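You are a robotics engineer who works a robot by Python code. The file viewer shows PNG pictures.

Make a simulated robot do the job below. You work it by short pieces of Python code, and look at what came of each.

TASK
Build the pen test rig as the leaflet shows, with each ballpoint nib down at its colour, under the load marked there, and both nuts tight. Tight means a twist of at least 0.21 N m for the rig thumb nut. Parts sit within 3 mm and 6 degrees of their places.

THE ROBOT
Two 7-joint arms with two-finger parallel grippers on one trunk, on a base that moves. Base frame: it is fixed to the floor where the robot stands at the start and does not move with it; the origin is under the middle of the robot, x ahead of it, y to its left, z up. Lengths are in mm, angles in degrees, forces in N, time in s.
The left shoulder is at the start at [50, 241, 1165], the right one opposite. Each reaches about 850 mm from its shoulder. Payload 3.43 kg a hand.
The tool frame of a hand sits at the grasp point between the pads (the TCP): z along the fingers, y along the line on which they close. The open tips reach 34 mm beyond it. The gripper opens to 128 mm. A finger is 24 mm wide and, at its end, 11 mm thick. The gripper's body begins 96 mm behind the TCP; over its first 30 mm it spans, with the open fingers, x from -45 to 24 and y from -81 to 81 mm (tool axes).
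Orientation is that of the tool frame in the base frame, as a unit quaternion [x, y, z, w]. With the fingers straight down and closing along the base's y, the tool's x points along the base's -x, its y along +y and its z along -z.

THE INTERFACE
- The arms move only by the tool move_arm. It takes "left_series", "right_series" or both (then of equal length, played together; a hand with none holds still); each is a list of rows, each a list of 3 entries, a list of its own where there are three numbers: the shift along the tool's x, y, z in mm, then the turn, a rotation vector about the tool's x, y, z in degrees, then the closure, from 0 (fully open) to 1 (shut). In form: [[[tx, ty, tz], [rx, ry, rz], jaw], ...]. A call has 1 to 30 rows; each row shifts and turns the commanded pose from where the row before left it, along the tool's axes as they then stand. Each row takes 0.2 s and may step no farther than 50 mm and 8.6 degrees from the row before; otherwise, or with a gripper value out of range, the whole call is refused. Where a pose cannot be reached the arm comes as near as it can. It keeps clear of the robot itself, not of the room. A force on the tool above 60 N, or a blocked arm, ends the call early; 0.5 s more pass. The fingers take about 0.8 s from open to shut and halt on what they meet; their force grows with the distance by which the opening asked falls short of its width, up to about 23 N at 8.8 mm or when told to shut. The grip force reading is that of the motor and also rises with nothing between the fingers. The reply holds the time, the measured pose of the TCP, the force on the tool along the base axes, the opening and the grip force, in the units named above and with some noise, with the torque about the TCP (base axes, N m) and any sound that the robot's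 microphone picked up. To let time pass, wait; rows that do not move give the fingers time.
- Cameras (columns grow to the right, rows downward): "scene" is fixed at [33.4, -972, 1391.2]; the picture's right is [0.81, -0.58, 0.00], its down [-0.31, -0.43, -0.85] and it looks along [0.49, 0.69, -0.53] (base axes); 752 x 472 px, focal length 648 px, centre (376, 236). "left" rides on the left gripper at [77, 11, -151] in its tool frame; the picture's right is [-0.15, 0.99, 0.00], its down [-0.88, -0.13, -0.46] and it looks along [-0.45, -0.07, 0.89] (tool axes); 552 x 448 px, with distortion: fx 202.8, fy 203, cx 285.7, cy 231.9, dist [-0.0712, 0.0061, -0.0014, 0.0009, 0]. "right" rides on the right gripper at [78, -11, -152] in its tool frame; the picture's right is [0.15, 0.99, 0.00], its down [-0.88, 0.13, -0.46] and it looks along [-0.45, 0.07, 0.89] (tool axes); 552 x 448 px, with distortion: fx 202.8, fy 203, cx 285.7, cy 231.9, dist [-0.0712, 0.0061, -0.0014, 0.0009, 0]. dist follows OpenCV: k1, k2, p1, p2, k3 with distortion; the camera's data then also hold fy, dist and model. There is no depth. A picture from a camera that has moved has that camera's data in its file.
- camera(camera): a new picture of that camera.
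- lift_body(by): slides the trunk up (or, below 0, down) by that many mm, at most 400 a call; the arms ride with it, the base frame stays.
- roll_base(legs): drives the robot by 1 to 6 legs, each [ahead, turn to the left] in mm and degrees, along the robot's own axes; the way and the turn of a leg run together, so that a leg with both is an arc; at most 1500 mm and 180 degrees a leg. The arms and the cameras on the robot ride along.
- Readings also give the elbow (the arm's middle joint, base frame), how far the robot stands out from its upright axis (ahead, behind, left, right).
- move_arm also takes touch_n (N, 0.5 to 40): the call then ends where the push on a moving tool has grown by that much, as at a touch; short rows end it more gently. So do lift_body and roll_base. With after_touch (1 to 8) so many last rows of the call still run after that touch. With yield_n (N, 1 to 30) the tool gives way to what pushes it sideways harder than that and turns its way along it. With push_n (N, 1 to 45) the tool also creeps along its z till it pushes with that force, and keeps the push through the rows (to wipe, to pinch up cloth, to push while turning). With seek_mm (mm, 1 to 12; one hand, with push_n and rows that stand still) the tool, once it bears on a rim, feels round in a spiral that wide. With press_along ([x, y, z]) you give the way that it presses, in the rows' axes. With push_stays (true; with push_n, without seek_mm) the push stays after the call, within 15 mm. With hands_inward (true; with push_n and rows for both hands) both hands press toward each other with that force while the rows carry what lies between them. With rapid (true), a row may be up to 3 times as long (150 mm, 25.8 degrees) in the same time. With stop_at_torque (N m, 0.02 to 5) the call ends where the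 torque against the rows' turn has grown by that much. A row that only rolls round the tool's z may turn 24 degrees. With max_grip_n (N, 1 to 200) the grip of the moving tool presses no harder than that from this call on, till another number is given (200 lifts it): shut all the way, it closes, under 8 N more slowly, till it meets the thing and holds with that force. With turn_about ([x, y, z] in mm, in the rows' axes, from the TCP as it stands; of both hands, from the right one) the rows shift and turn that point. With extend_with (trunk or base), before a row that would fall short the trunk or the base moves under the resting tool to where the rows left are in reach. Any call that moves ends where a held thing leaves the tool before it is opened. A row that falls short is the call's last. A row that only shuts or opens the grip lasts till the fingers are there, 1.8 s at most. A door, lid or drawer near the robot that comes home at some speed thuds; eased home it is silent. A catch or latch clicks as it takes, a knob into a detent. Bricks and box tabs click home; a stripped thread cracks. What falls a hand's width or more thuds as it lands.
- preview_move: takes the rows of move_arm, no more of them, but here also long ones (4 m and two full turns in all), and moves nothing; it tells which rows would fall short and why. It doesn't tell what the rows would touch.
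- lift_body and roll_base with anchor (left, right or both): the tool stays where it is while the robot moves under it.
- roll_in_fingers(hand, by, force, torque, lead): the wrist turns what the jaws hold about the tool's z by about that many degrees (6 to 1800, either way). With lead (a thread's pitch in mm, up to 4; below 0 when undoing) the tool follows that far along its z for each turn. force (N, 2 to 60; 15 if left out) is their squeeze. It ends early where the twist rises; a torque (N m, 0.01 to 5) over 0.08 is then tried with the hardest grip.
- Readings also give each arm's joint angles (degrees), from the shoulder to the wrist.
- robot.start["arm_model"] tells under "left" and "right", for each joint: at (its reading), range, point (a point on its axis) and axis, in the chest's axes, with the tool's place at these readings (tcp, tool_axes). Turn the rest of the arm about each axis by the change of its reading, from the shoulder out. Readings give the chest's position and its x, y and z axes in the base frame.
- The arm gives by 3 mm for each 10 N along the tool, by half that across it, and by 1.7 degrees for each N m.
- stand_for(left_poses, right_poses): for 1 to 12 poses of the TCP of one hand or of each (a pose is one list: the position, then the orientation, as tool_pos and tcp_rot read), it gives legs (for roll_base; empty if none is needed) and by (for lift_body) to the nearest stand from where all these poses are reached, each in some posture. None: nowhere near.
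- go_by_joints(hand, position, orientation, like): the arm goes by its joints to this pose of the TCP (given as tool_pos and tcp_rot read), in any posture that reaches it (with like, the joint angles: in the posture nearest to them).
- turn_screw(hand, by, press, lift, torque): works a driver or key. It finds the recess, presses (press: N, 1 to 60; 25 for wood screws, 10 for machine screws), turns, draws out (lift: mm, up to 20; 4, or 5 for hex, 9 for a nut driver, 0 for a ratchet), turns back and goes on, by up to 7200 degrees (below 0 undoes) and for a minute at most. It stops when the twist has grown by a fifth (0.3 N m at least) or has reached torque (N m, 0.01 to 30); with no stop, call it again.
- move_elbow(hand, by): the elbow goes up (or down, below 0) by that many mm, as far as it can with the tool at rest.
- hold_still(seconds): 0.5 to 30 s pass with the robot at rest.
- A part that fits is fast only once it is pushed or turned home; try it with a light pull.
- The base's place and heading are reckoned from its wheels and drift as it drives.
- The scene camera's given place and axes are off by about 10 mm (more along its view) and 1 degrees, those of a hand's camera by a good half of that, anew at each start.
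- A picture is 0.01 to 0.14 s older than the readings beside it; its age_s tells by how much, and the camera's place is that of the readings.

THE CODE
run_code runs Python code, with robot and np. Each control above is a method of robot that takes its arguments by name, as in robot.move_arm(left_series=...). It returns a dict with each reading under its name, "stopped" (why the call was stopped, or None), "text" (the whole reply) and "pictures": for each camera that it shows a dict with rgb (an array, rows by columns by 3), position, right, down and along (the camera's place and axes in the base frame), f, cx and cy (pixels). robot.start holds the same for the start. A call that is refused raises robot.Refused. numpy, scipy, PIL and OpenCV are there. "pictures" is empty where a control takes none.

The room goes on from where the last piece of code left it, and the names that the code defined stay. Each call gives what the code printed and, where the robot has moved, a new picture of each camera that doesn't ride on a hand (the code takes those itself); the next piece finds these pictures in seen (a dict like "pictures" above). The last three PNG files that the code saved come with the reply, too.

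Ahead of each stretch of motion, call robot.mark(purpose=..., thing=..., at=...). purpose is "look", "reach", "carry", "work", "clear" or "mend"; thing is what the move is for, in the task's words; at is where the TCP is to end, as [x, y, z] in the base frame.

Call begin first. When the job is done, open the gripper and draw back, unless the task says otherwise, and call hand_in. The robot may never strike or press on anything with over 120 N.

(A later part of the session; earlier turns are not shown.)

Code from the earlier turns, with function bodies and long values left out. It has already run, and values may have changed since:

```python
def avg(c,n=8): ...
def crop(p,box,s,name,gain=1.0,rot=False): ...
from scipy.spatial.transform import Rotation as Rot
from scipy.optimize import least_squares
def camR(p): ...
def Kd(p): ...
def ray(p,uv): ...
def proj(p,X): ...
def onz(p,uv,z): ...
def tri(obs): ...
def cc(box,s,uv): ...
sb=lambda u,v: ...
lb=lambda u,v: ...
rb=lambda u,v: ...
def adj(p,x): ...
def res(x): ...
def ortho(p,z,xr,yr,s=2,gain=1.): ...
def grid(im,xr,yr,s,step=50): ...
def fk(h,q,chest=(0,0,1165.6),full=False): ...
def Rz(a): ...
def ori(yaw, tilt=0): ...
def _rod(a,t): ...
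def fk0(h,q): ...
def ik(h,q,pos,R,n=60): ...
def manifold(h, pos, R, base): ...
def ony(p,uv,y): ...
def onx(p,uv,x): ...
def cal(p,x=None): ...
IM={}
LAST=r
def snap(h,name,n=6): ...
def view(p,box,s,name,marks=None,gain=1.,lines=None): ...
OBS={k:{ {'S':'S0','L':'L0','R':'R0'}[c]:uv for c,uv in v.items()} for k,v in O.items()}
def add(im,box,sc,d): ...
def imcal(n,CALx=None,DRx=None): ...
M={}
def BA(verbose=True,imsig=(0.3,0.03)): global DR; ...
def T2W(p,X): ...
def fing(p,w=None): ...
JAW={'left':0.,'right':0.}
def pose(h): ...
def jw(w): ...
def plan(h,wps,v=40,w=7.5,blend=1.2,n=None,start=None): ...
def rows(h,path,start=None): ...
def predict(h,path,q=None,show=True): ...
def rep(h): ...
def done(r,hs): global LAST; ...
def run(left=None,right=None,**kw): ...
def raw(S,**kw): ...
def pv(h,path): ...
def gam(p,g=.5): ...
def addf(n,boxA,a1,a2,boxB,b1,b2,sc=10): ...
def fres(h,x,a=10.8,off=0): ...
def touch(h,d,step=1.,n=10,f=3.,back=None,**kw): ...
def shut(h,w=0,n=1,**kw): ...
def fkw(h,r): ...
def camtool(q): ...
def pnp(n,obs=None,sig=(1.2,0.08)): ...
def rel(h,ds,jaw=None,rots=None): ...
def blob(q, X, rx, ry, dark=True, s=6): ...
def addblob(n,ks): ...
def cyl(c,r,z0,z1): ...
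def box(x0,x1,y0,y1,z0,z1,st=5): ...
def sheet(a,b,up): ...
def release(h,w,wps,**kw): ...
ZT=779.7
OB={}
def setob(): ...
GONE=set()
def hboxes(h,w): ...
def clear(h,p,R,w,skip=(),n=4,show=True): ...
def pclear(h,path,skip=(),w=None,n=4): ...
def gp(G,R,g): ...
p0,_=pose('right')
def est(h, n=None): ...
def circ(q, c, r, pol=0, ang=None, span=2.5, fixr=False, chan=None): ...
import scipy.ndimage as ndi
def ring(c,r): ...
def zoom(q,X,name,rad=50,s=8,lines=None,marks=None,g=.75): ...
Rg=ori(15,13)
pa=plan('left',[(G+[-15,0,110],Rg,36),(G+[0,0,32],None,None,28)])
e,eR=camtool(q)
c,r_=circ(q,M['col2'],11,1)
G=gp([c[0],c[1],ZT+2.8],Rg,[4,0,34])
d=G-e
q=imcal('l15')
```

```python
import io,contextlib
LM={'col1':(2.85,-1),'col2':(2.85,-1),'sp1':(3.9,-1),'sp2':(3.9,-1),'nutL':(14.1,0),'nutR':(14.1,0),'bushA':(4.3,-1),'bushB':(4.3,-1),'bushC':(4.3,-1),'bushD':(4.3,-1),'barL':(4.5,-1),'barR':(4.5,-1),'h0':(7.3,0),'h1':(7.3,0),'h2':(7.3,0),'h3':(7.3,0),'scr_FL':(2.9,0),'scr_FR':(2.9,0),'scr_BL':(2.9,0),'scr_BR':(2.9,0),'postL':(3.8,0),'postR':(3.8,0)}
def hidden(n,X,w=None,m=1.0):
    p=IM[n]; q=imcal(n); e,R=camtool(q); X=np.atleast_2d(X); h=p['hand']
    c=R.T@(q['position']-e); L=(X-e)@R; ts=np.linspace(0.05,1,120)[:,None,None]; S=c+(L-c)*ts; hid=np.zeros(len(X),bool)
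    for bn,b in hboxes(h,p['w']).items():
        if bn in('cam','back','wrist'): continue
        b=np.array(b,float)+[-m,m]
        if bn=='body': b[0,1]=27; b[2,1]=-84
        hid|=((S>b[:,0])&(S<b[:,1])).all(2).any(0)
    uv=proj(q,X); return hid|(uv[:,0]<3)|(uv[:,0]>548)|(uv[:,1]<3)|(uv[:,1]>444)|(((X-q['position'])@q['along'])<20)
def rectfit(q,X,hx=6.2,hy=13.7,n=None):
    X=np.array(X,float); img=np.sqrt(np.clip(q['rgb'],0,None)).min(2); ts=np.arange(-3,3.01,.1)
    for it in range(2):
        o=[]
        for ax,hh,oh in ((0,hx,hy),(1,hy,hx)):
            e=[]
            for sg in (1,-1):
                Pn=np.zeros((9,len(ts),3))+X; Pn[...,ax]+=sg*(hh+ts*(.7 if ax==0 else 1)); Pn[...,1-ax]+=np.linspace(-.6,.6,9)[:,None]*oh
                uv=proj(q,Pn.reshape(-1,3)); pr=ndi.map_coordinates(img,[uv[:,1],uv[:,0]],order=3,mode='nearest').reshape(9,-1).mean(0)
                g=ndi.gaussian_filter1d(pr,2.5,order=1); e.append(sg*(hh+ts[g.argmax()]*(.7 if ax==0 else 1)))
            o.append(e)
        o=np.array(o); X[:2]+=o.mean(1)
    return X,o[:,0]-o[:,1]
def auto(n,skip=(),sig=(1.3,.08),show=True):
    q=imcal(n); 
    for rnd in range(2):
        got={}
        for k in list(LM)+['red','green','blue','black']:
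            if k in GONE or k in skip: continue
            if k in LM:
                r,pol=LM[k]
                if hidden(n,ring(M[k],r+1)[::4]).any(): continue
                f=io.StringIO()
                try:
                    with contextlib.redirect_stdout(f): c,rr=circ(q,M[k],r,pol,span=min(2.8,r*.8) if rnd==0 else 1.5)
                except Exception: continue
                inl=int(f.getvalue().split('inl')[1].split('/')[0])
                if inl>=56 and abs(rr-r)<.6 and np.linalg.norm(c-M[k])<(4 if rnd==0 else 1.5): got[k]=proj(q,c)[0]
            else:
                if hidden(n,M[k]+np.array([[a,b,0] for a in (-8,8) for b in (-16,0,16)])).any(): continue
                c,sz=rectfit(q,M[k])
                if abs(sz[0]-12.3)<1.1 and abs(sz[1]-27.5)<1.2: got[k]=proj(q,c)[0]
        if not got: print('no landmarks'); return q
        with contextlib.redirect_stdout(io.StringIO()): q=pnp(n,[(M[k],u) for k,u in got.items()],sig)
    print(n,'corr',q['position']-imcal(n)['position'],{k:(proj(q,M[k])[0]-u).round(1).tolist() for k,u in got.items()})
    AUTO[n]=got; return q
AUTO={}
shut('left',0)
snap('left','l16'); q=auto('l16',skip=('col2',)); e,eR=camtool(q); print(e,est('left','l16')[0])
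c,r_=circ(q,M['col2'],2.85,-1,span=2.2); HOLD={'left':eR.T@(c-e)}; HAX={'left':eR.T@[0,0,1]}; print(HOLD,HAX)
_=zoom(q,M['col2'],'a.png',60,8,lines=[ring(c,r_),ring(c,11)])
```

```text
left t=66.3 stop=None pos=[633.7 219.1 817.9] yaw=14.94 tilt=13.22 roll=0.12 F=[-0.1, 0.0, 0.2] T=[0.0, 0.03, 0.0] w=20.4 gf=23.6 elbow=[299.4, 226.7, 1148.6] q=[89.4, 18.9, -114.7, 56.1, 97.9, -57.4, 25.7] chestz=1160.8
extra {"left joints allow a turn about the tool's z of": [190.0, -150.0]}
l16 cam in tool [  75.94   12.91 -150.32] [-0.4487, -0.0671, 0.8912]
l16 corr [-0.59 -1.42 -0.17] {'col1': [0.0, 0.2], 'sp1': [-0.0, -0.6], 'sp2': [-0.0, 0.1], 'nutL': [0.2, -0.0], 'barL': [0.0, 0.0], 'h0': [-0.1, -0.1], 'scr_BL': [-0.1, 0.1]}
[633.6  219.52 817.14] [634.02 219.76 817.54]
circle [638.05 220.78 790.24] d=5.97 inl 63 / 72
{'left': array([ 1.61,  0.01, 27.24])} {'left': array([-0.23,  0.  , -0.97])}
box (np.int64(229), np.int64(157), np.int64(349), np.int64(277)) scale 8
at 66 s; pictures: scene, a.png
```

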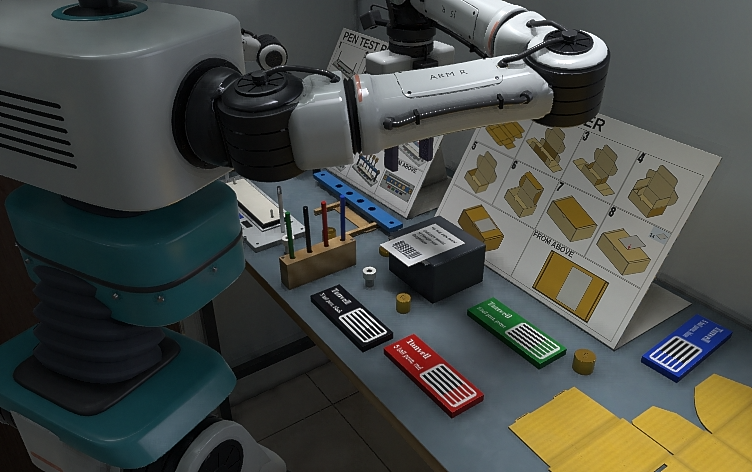

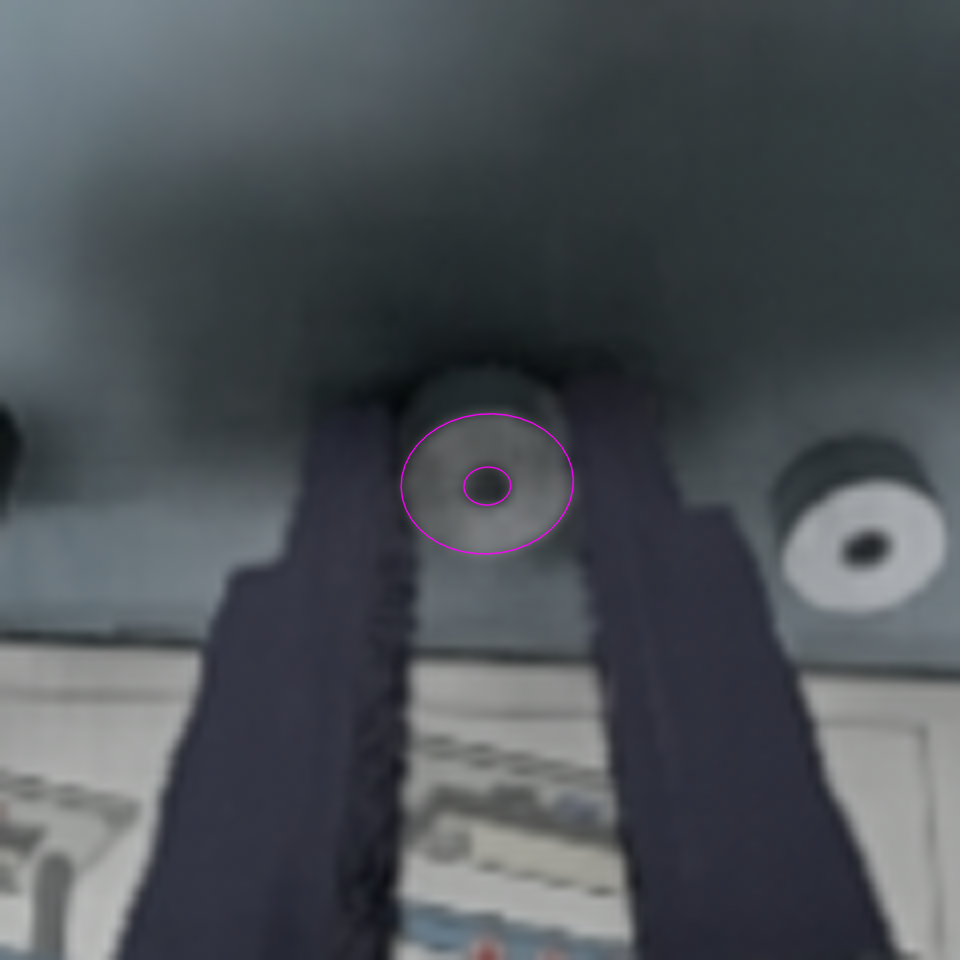

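```python
def level(h,R):
    # turn R slightly so that the held thing's axis is upright
    a=R@HAX[h]; v=np.cross(a,[0,0,1]); return Rot.from_rotvec(v).as_matrix()@R
GONE.add('col2'); setob()
Rp=level('left',ori(85,13)); P1=gp([M['pinR'][0],M['pinR'][1],837.5],Rp,HOLD['left'])
robot.mark(purpose='carry',thing='collar onto the right pin',at=(P1-[0,0,24]).round(0).tolist())
p0,_=pose('left')
pa=plan('left',[(p0+[-8,0,45],None,None,25),([560,150,895],ori(45,13),None),(P1+[10,12,25],Rp,None),(P1,None,None,15)]); predict('left',pa); pclear('left',pa[1:],w=22); pv('left',pa)
run(left=pa); snap('left','l17'); q=auto('l17'); e,eR=camtool(q); print(e,est('left','l17')[0]); c=e+eR@HOLD['left']; print('held',c,eR@HAX['left'],M['pinR'])
_=view(gam(q,.8),(130,20,430,300),4,'a.png',M,lines=[ring(c,2.9),ring(c,11)])
Sn=avg('scene',3); _=view(Sn,(225,150,315,240),10,'b.png',gain=1.5)
```

```text
left elbow end [ 328.  172. 1241.] ymax 246.0 zmin 1156.0 q end [ 107.    7. -119.  106.   94.  -72.  152.] margin [61. 30. 27. 38. 66. 42. 20.]
path clear [('pins', (12.5, 'tip1', 13)), ('postR', (16.2, 'fing-1', 13)), ('platen', (26.5, 'tip-1', 13)), ('sp2', (27.9, 'tip-1', 3))]
preview every row is in reach
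left t=69.8 stop=None pos=[461.4  -3.5 862.7] yaw=85.08 tilt=13.07 roll=0.48 F=[-0.8, -0.2, 0.5] T=[-0.01, 0.03, 0.03] w=20.4 gf=22.7 elbow=[327.8, 169.3, 1237.0] q=[106.4, 7.2, -119.0, 105.3, 93.8, -72.1, 152.2] chestz=1160.8
extra {"left joints allow a turn about the tool's z of": [320.0, -20.0]}
l17 cam in tool [  77.52   10.22 -150.66] [-0.4508, -0.0683, 0.89]
l17 corr [-0.33 -0.76  1.25] {'bushB': [-0.1, -0.7], 'barR': [0.0, -0.0], 'h1': [0.1, -0.0], 'h2': [-0.0, 0.3], 'h3': [-0.0, -0.0], 'scr_BR': [0.1, 0.3]}
[462.1   -4.71 863.58] [462.13  -3.94 863.11]
held [462.27  -0.09 836.68] [ 0.01 -0.    1.  ] [462.48   1.7  819.69]
at 70 s; pictures: scene, a.png, b.png
```

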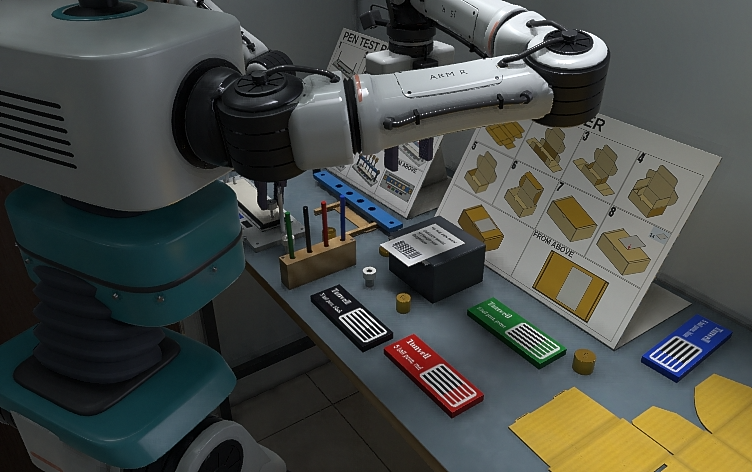

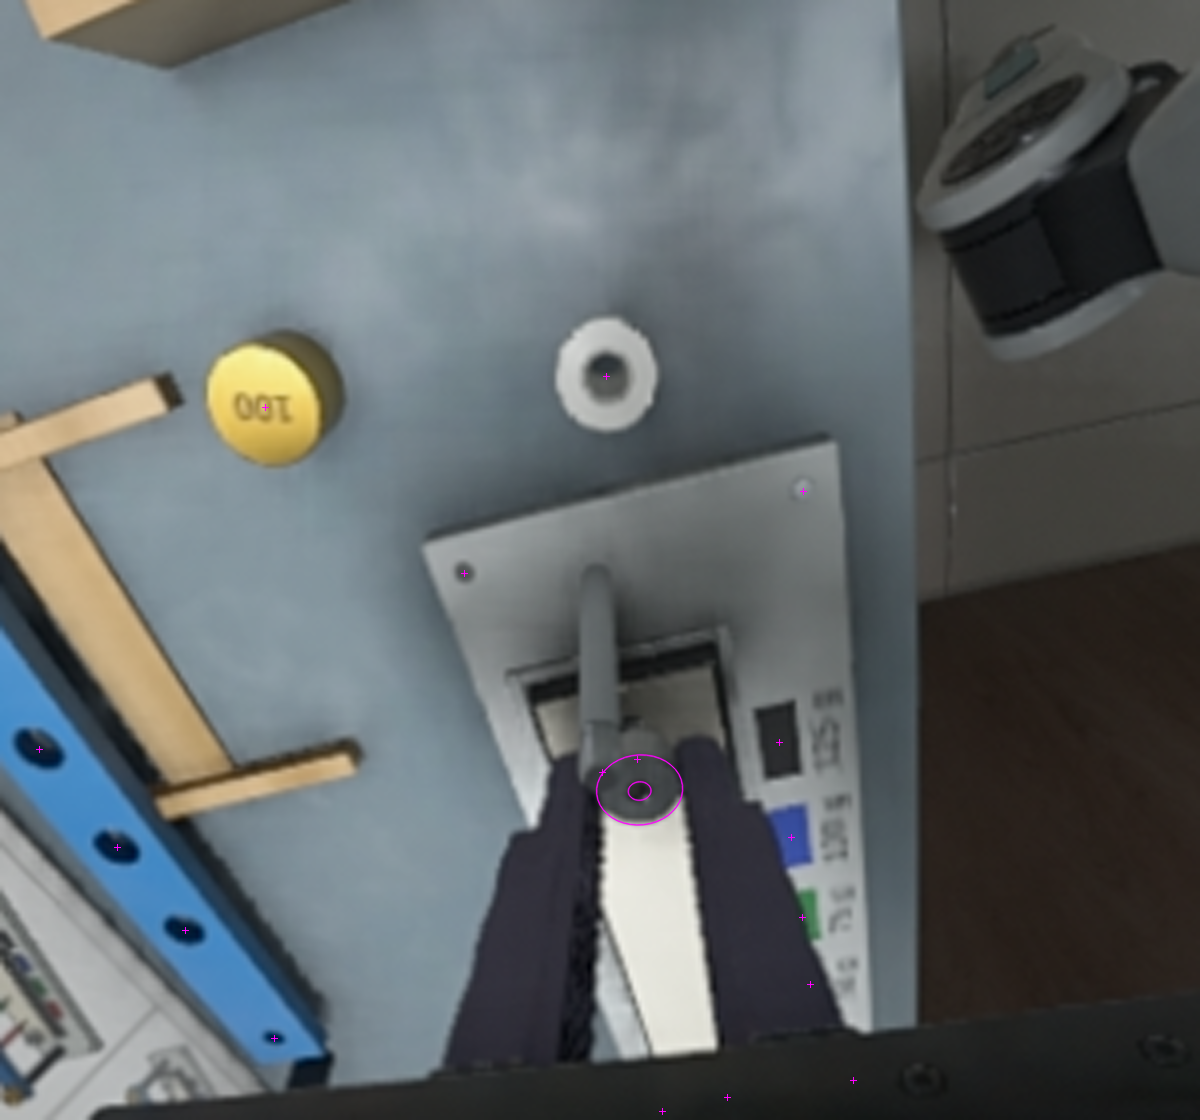

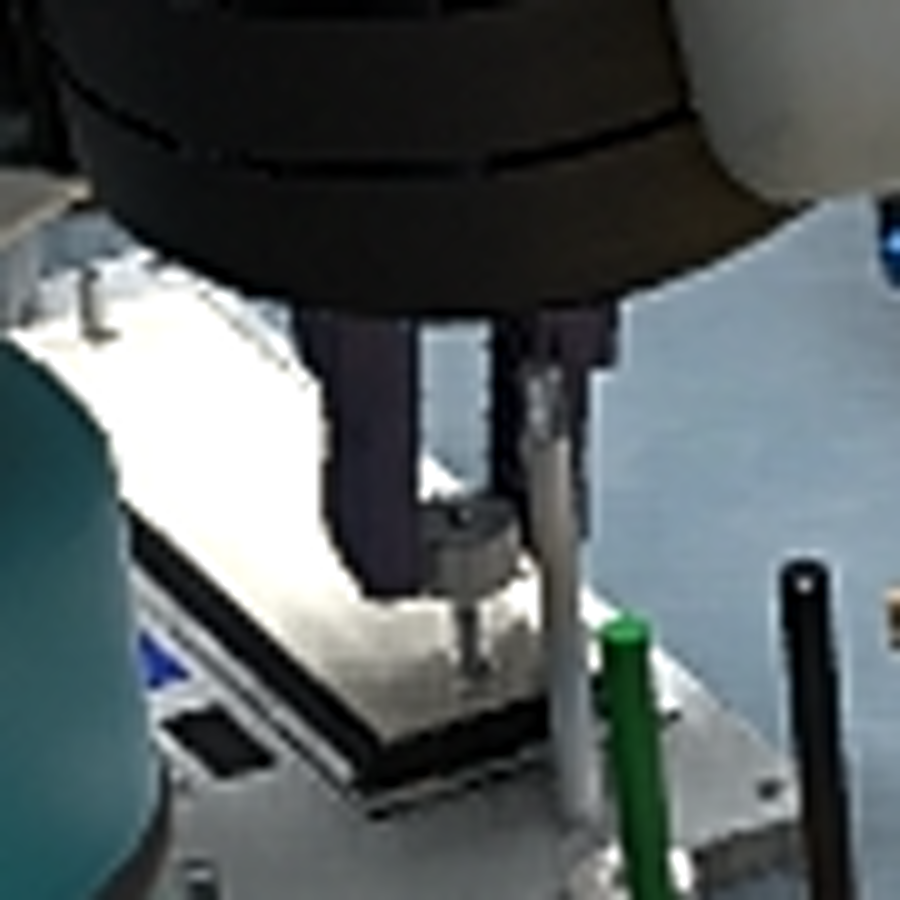

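```python
def keep(n):
    for k,u in AUTO[n].items(): OBS[k][n]=u
keep('l17'); add('l17',(130,20),4,dict(scr_FR=(803,488),black=(778,740),wC=(264,403)))
q=pnp('l17',[(M[k],OBS[k]['l17']) for k in OBS if 'l17' in OBS[k] and k not in('wC','bushB')]); e,eR=camtool(q); c=e+eR@HOLD['left']; d=M['pinR']-c; print(d)
def lower(h,dxy,depth,first=4,f=6,step=3,rots=None,**kw):
    ds=[[dxy[0],dxy[1],-first]]; left=depth-first
    while left>0: s_=min(step,left); ds.append([0,0,-s_]); left-=s_
    return raw({h:rel(h,ds,rots=rots)},touch_n=f,**kw)
r=lower('left',d,c[2]-10.5-802+1.5,first=3,step=2.5)
snap('left','l18'); q=auto('l18'); e,eR=camtool(q); c=e+eR@HOLD['left']; print('held',c,M['pinR'])
_=zoom(q,c,'a.png',50,9,lines=[ring(c,11)])
Sn=avg('scene',3); _=view(Sn,(225,150,315,240),10,'b.png',gain=1.5)
```

```text
l17 corr [-0.37 -0.29  1.44 -0.    0.02 -0.03] rms 0.13
[  0.1    1.39 -17.15]
left t=72.5 stop=stopped in row 11 (left hand): the force on the tool changed by as much as was asked; the commanded pose now lies on the row's line, as far along as the tool got pos=[462.6  -3.9 842.5] yaw=85.08 tilt=13.07 roll=0.48 F=[0.3, -0.3, -0.1] T=[-0.02, 0.03, -0.04] w=20.4 gf=23.3 elbow=[332.3, 169.3, 1221.9] q=[103.9, 6.6, -120.6, 104.2, 91.3, -70.8, 152.9] chestz=1160.7
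extra {"left joints allow a turn about the tool's z of": [320.0, -20.0], 'stopped in row 11 (left hand)': "the force on the tool changed by as much as was asked; the commanded pose now lies on the row's line, as far along as the tool got"}
l18 cam in tool [  75.42   12.01 -149.74] [-0.4509, -0.0668, 0.8901]
l18 corr [ 0.91 -1.13  0.81] {'bushB': [0.0, -0.0], 'barR': [-0.0, -0.2], 'h1': [0.1, -0.0], 'h2': [0.0, 0.2], 'h3': [-0.1, -0.1], 'scr_FR': [-0.3, 0.1], 'scr_BR': [0.1, 0.1]}
held [463.21   1.49 815.61] [462.48   1.7  819.69]
box (np.int64(239), np.int64(167), np.int64(339), np.int64(267)) scale 9
at 72 s; pictures: scene, a.png, b.png
```

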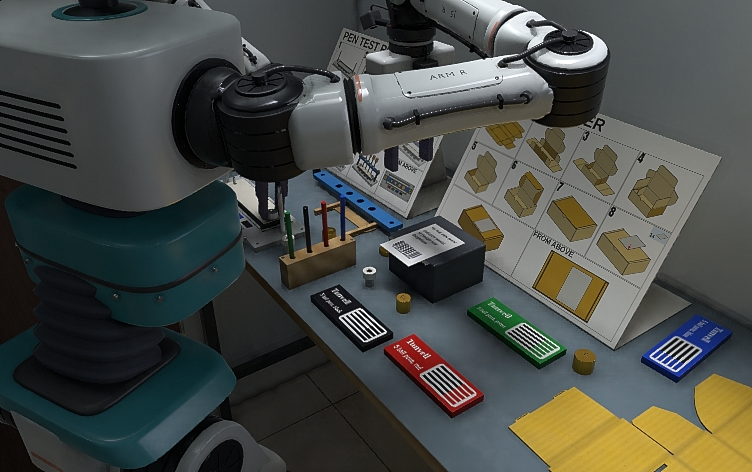

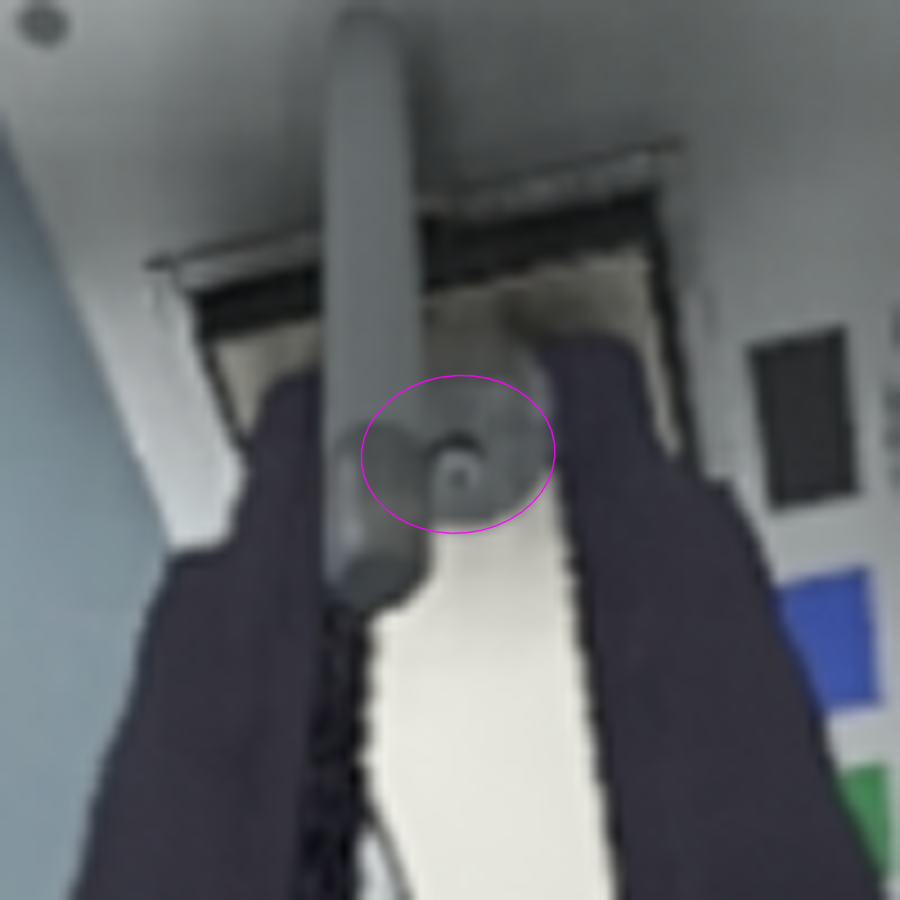

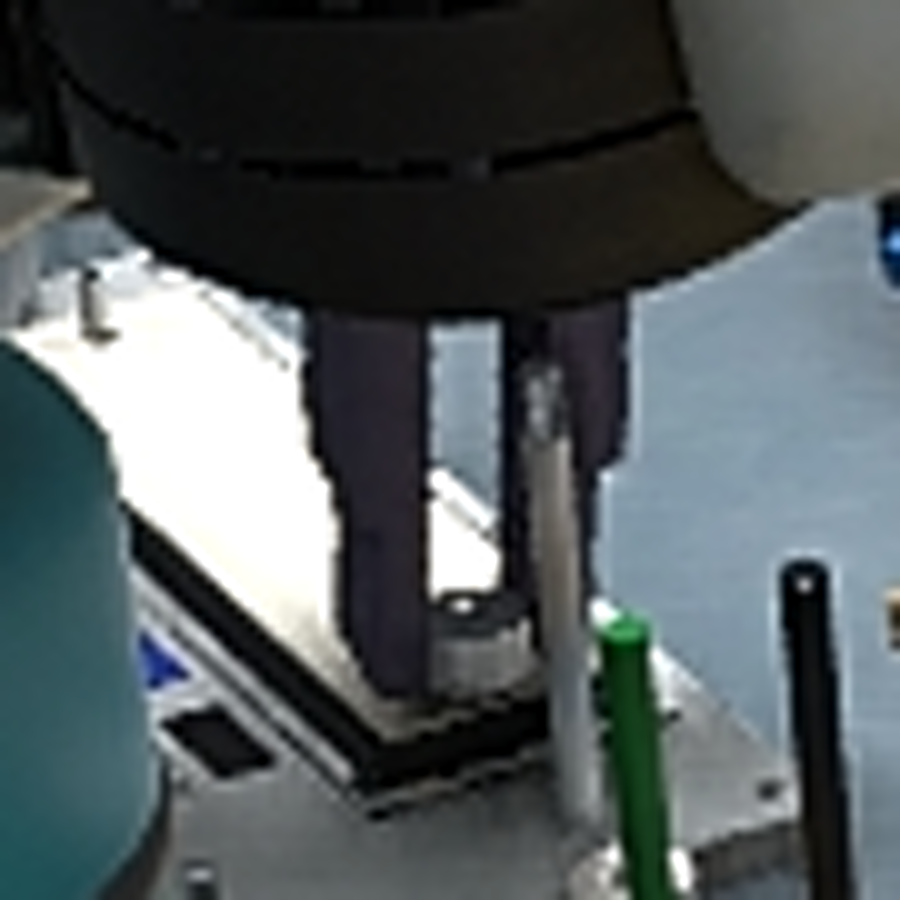

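```python
Rg=ori(15,15); G=gp([M['col1'][0],M['col1'][1],ZT+2.8],Rg,[4.5,0,34])
p0,_=pose('left'); OB['colR']=cyl(M['pinR'],11,802,813)
robot.mark(purpose='clear',thing='collar',at=(p0+[0,8,45]).round(0).tolist())
shut('left',34)
robot.mark(purpose='reach',thing='second collar',at=G.round(0).tolist())
pa=plan('left',[(p0+[0,4,45],None,None,25),([550,140,915],ori(45,14),None),(G+[-12,-8,85],Rg,36),(G+[0,0,30],None,None,25)]); predict('left',pa); pclear('left',pa[1:]); pv('left',pa)
run(left=pa); snap('left','l19'); q=auto('l19'); e,eR=camtool(q); print(e,est('left','l19')[0])
c,r_=circ(q,M['col1'],2.85,-1); 
_=view(gam(q,.8),(130,20,430,300),3.5,'a.png',M,lines=[ring(c,11)])
Sn=avg('scene',3); _=view(Sn,(225,150,315,240),10,'b.png',gain=1.2)
```

```text
left t=73.0 stop=None pos=[463.3  -1.5 842.7] yaw=85.08 tilt=13.07 roll=0.48 F=[0.3, 0.2, -0.6] T=[0.04, -0.02, -0.03] w=34.6 gf=0.1 elbow=[335.0, 170.7, 1223.9] q=[103.8, 6.7, -120.6, 104.1, 91.3, -70.8, 152.7] chestz=1160.8
extra {"left joints allow a turn about the tool's z of": [320.0, -20.0]}
left elbow end [ 291.  237. 1156.] ymax 257.0 zmin 1156.0 q end [  91.   22. -113.   51.  100.  -59.   17.] margin [61. 30. 27. 38. 64. 41. 20.]
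path clear [('sp1', (17.0, 'fing1', 13)), ('col1', (21.8, 'tip1', 13)), ('postR', (24.1, 'fing-1', 0)), ('pins', (24.5, 'tip1', 0))]
preview every row is in reach
left t=76.5 stop=None pos=[637.3 270.5 846.5] yaw=14.99 tilt=15.34 roll=0.30 F=[0.3, -0.6, -0.5] T=[0.03, -0.01, 0.03] w=35.4 gf=0.0 elbow=[291.4, 237.0, 1156.7] q=[90.2, 21.8, -111.7, 51.4, 98.8, -58.9, 18.0] chestz=1162.0
extra {"left joints allow a turn about the tool's z of": [190.0, -160.0]}
l19 cam in tool [  74.12   10.2  -149.47] [-0.4493, -0.0659, 0.8909]
l19 corr [-2.31 -0.4   0.99] {'col1': [-0.0, 0.4], 'sp1': [0.0, -0.2], 'sp2': [-0.2, -0.0], 'nutL': [0.0, -0.1], 'barL': [0.1, 0.1], 'h0': [0.1, -0.0]}
[638.15 270.2  846.68] [639.01 269.8  846.31]
circle [642.92 272.57 790.32] d=5.59 inl 72 / 72
at 76 s; pictures: scene, a.png, b.png
```

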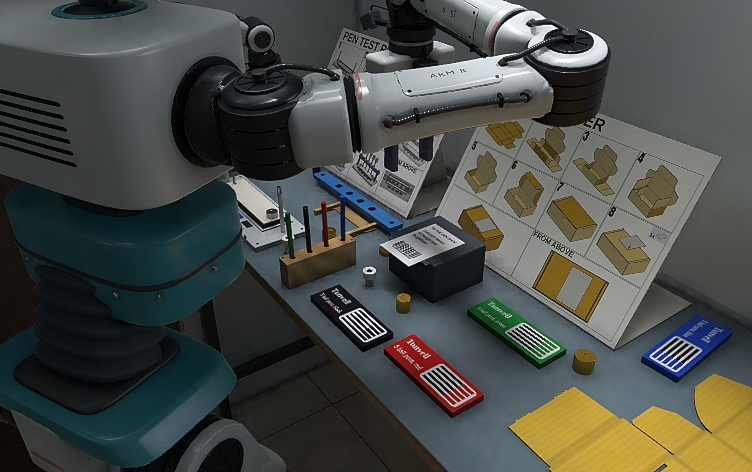

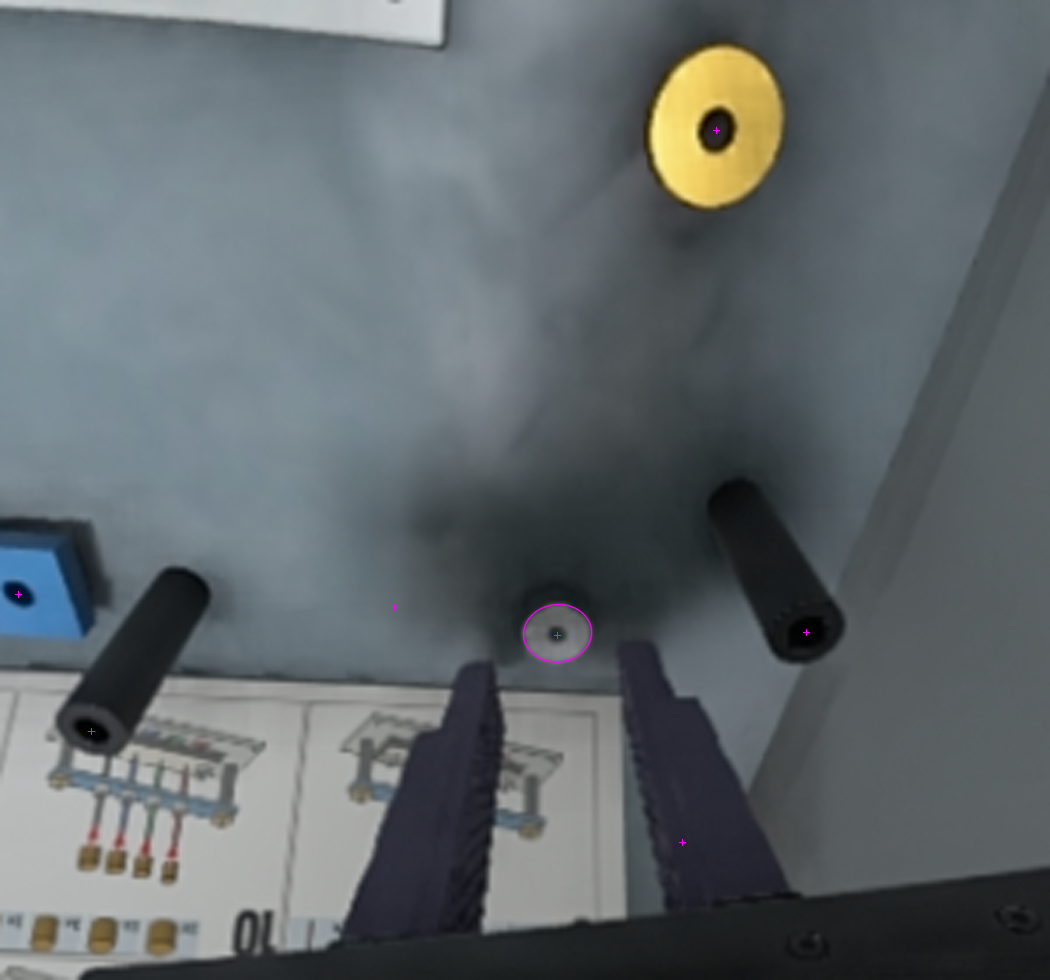

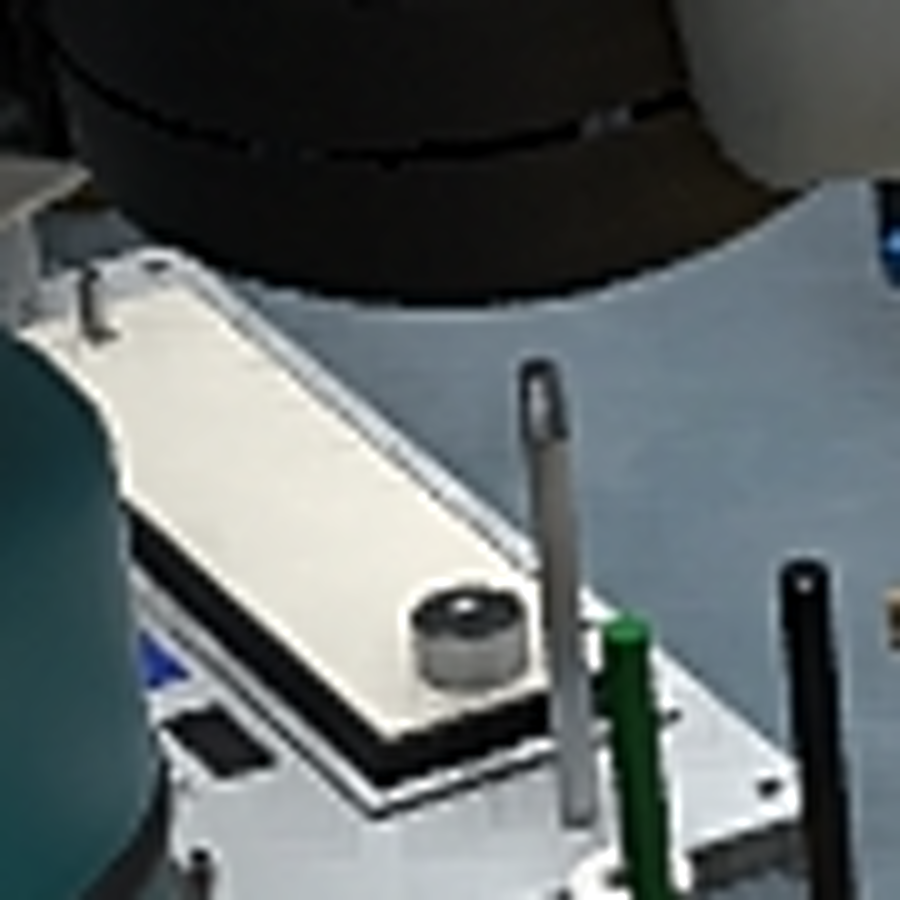

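```python
sq=pnp('S0',sig=(5,.3))
def zat(q,uv,xy):
    o,v=ray(q,uv); t=((np.array(xy)-o[:2])@v[:2])/(v[:2]@v[:2]); X=o+t*v; return X
for nm,uv,xy in (('collar top',(467,611),M['pinR'][:2]),('paper hole',(472,674),M['pinR'][:2]),('paper corner',(388,738),(437.5,-11.4)),('screw',(768,788),M['scr_BR'][:2]),('collar front bottom',(470,690),M['pinR'][:2]-11*np.array([.4,.915])),('pinL base',(93,335),M['pinL'][:2])): print(nm,zat(sq,cc((225,150),10,uv),xy))
print('col2 on bench',zat(sq,sb(693,229),M['col2'][:2]),zat(sq,sb(693,261),M['col2'][:2]-11*np.array([.45,.89])))
print(camtool(pnp('r6'))[0])
G=gp([c[0],c[1],ZT+2.8],Rg,[4.5,0,34]); d=G-e; print(d)
def down_grip(h,d,w=0,**kw):
    S=rel(h,[d*[.6,.6,.3],d*[.4,.4,.35],d*[0,0,.22],d*[0,0,.13]])+[[[0,0,0],[0,0,0],JAW[h]]]+[[[0,0,0],[0,0,0],jw(w)]]
    return raw({h:S},**kw)
down_grip('left',d)
snap('left','l20'); q=auto('l20',skip=('col1',)); e,eR=camtool(q); print(e,est('left','l20')[0])
c,r_=circ(q,M['col1'],2.85,-1,span=2.2); HOLD['left']=eR.T@(c-e); HAX['left']=eR.T@[0,0,1]; print(HOLD,HAX)
_=zoom(q,M['col1'],'a.png',60,8,lines=[ring(c,r_),ring(c,11)])
```

```text
S0 corr [-0.46 -0.74  0.83  0.02 -0.01  0.03] rms 0.29
collar top [462.79   1.57 815.81]
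paper hole [462.56   1.67 802.27]
paper corner [438.55 -11.85 802.75]
screw [497.19 -48.9  790.1 ]
collar front bottom [457.5   -8.1  805.03]
pinL base [461.13 171.04 804.39]
col2 on bench [638.02 220.64 790.33] [632.12 211.33 779.59]
r6 corr [ 0.33  0.58 -0.26  0.03 -0.03  0.01] rms 0.16
[462.71  84.52 839.19]
[  0.48   1.21 -30.17]
left t=78.2 stop=None pos=[638.3 271.9 817.6] yaw=14.95 tilt=14.95 roll=0.01 F=[-0.5, 0.4, 0.1] T=[0.0, 0.03, 0.0] w=21.0 gf=22.4 elbow=[295.7, 231.3, 1135.2] q=[86.4, 20.4, -110.8, 47.5, 98.4, -57.1, 16.0] chestz=1162.0
extra {"left joints allow a turn about the tool's z of": [180.0, -160.0]}
l20 cam in tool [  75.98   12.17 -150.19] [-0.4507, -0.066, 0.8902]
l20 corr [-0.81 -2.25 -0.24] {'sp1': [-0.2, -0.1], 'sp2': [0.0, 0.3], 'nutL': [0.0, -0.1], 'barL': [0.0, 0.1], 'h0': [0.0, -0.0], 'h1': [-0.1, -0.1]}
[638.32 271.03 816.83] [639.03 271.89 817.45]
circle [643.51 272.29 790.32] d=6.09 inl 72 / 72
{'left': array([ 1.68, -0.13, 26.99])} {'left': array([-0.26, -0.  , -0.97])}
box (np.int64(230), np.int64(157), np.int64(350), np.int64(277)) scale 8
at 78 s; pictures: scene, a.png
```

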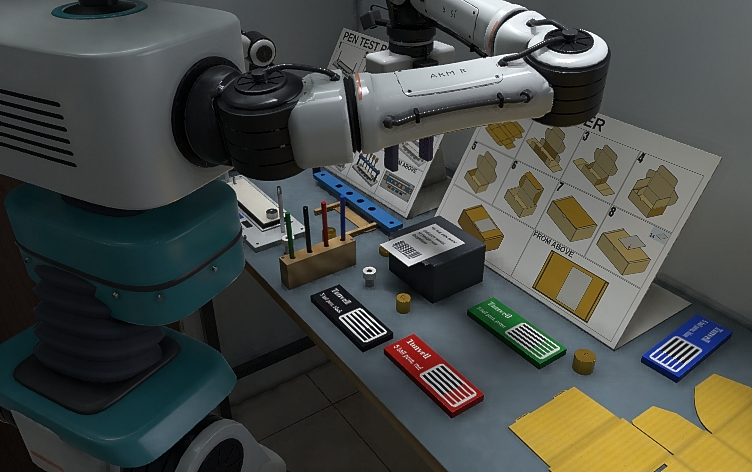

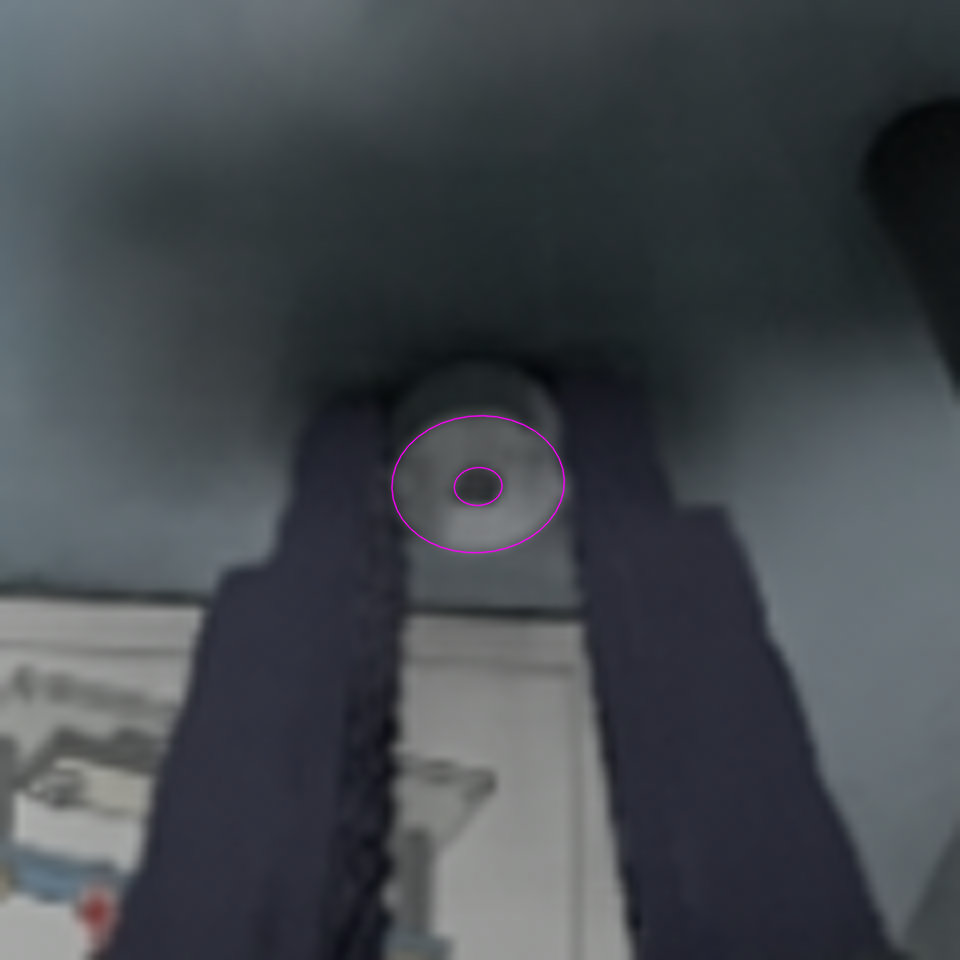

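```python
GONE.add('col1'); setob(); OB['platen']=box(434,490,-14,186,792,804.5); OB['colR']=cyl(M['pinR'],11,804,816)
Rp=level('left',ori(75,15)); P1=gp([M['pinL'][0],M['pinL'][1],838],Rp,HOLD['left'])
robot.mark(purpose='carry',thing='second collar onto the left pin',at=(P1-[0,0,22]).round(0).tolist())
p0,_=pose('left')
pa=plan('left',[(p0+[-6,-8,45],None,None,25),([560,190,890],ori(45,15),None),(P1+[15,-3,22],Rp,None),(P1,None,None,15)]); predict('left',pa); pclear('left',pa[1:],w=22); pv('left',pa)
run(left=pa); snap('left','l21'); q=auto('l21'); e,eR=camtool(q); print(e,est('left','l21')[0]); c=e+eR@HOLD['left']; print('held',c,eR@HAX['left'],M['pinL'])
_=view(gam(q,.8),(130,20,430,300),4,'a.png',M,lines=[ring(c,2.9),ring(c,11)])
```

```text
left elbow end [ 233.  274. 1227.] ymax 274.0 zmin 1143.0 q end [ 106.   33. -124.  108.   82.  -71.  123.] margin [62. 45. 23. 36. 66. 43. 49.]
path clear [('pins', (12.7, 'tip-1', 11)), ('postL', (16.9, 'tip1', 8)), ('platen', (24.1, 'tip-1', 11)), ('sp1', (24.9, 'fing1', 0))]
preview every row is in reach
left t=81.3 stop=None pos=[460.8 164.1 863.7] yaw=74.90 tilt=15.26 roll=-0.11 F=[-0.6, 0.7, -1.4] T=[0.0, -0.01, -0.01] w=21.0 gf=22.2 elbow=[236.2, 270.4, 1234.0] q=[108.5, 32.0, -125.9, 108.5, 83.5, -68.9, 124.0] chestz=1158.8
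extra {"left joints allow a turn about the tool's z of": [290.0, -50.0]}
l21 cam in tool [  76.45   11.32 -150.75] [-0.4518, -0.066, 0.8897]
l21 corr [-0.88 -1.17 -0.  ] {'h0': [-0.0, 0.1], 'h1': [0.0, -0.1], 'h2': [0.1, -0.0], 'red': [0.2, 0.1], 'green': [0.0, -0.1], 'blue': [-0.3, -0.0]}
[459.74 163.79 863.77] [460.62 164.27 863.65]
held [461.33 169.08 837.3 ] [-0.   -0.01  1.  ] [461.65 170.84 819.65]
at 81 s; pictures: scene, a.png
```

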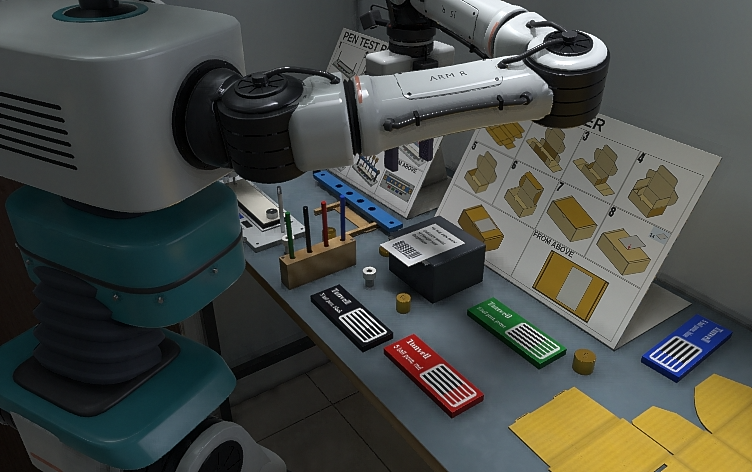

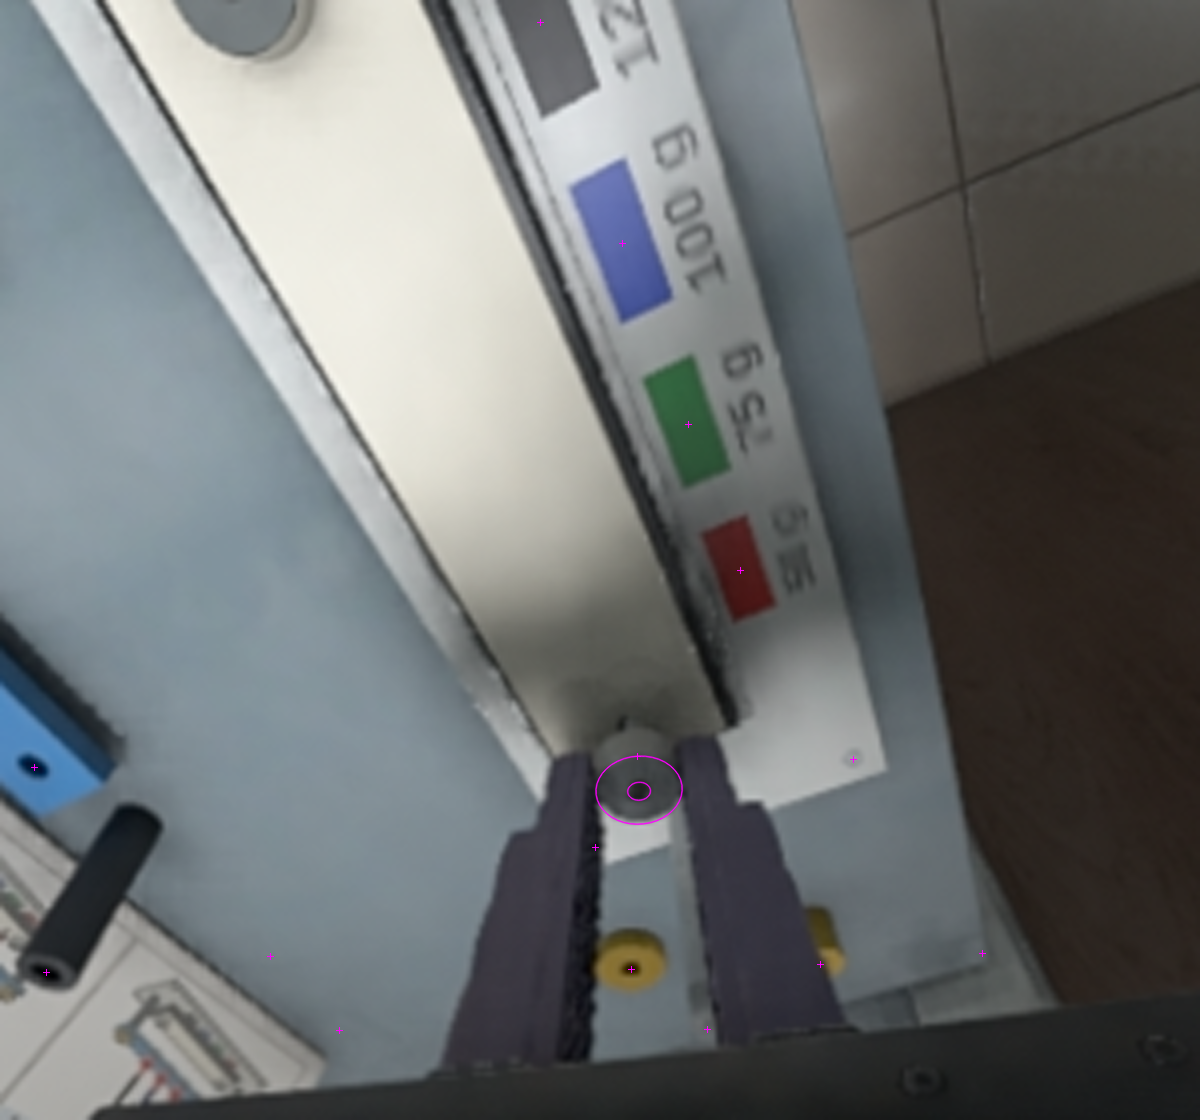

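```python
d=np.array([461.8,171.2,0])-c
r=lower('left',d,c[2]-815.2+1.5,first=3,step=2.5)
snap('left','l22'); q=auto('l22'); e,eR=camtool(q); c=e+eR@HOLD['left']; print('held',c,M['pinL'])
_=zoom(q,c,'a.png',50,9,lines=[ring(c,11)])
```

```text
left t=84.0 stop=stopped in row 10 (left hand): the force on the tool changed by as much as was asked; the commanded pose now lies on the row's line, as far along as the tool got pos=[462.6 166.1 841.5] yaw=74.92 tilt=15.33 roll=-0.02 F=[0.1, 0.5, 0.8] T=[-0.01, 0.01, 0.01] w=21.0 gf=23.2 elbow=[240.5, 274.4, 1209.0] q=[102.8, 32.7, -123.3, 106.7, 79.1, -69.8, 124.3] chestz=1161.6
extra {"left joints allow a turn about the tool's z of": [290.0, -50.0], 'stopped in row 10 (left hand)': "the force on the tool changed by as much as was asked; the commanded pose now lies on the row's line, as far along as the tool got"}
l22 cam in tool [  75.86   11.62 -151.23] [-0.4513, -0.0669, 0.8899]
l22 corr [-0.26 -1.55  0.36] {'h1': [0.0, -0.1], 'scr_FL': [0.0, 0.1], 'red': [0.3, 0.1], 'green': [-0.0, -0.2], 'blue': [-0.3, 0.1]}
held [463.7  171.15 816.05] [461.65 170.84 819.65]
box (np.int64(239), np.int64(167), np.int64(339), np.int64(267)) scale 9
at 84 s; pictures: scene, a.png
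```

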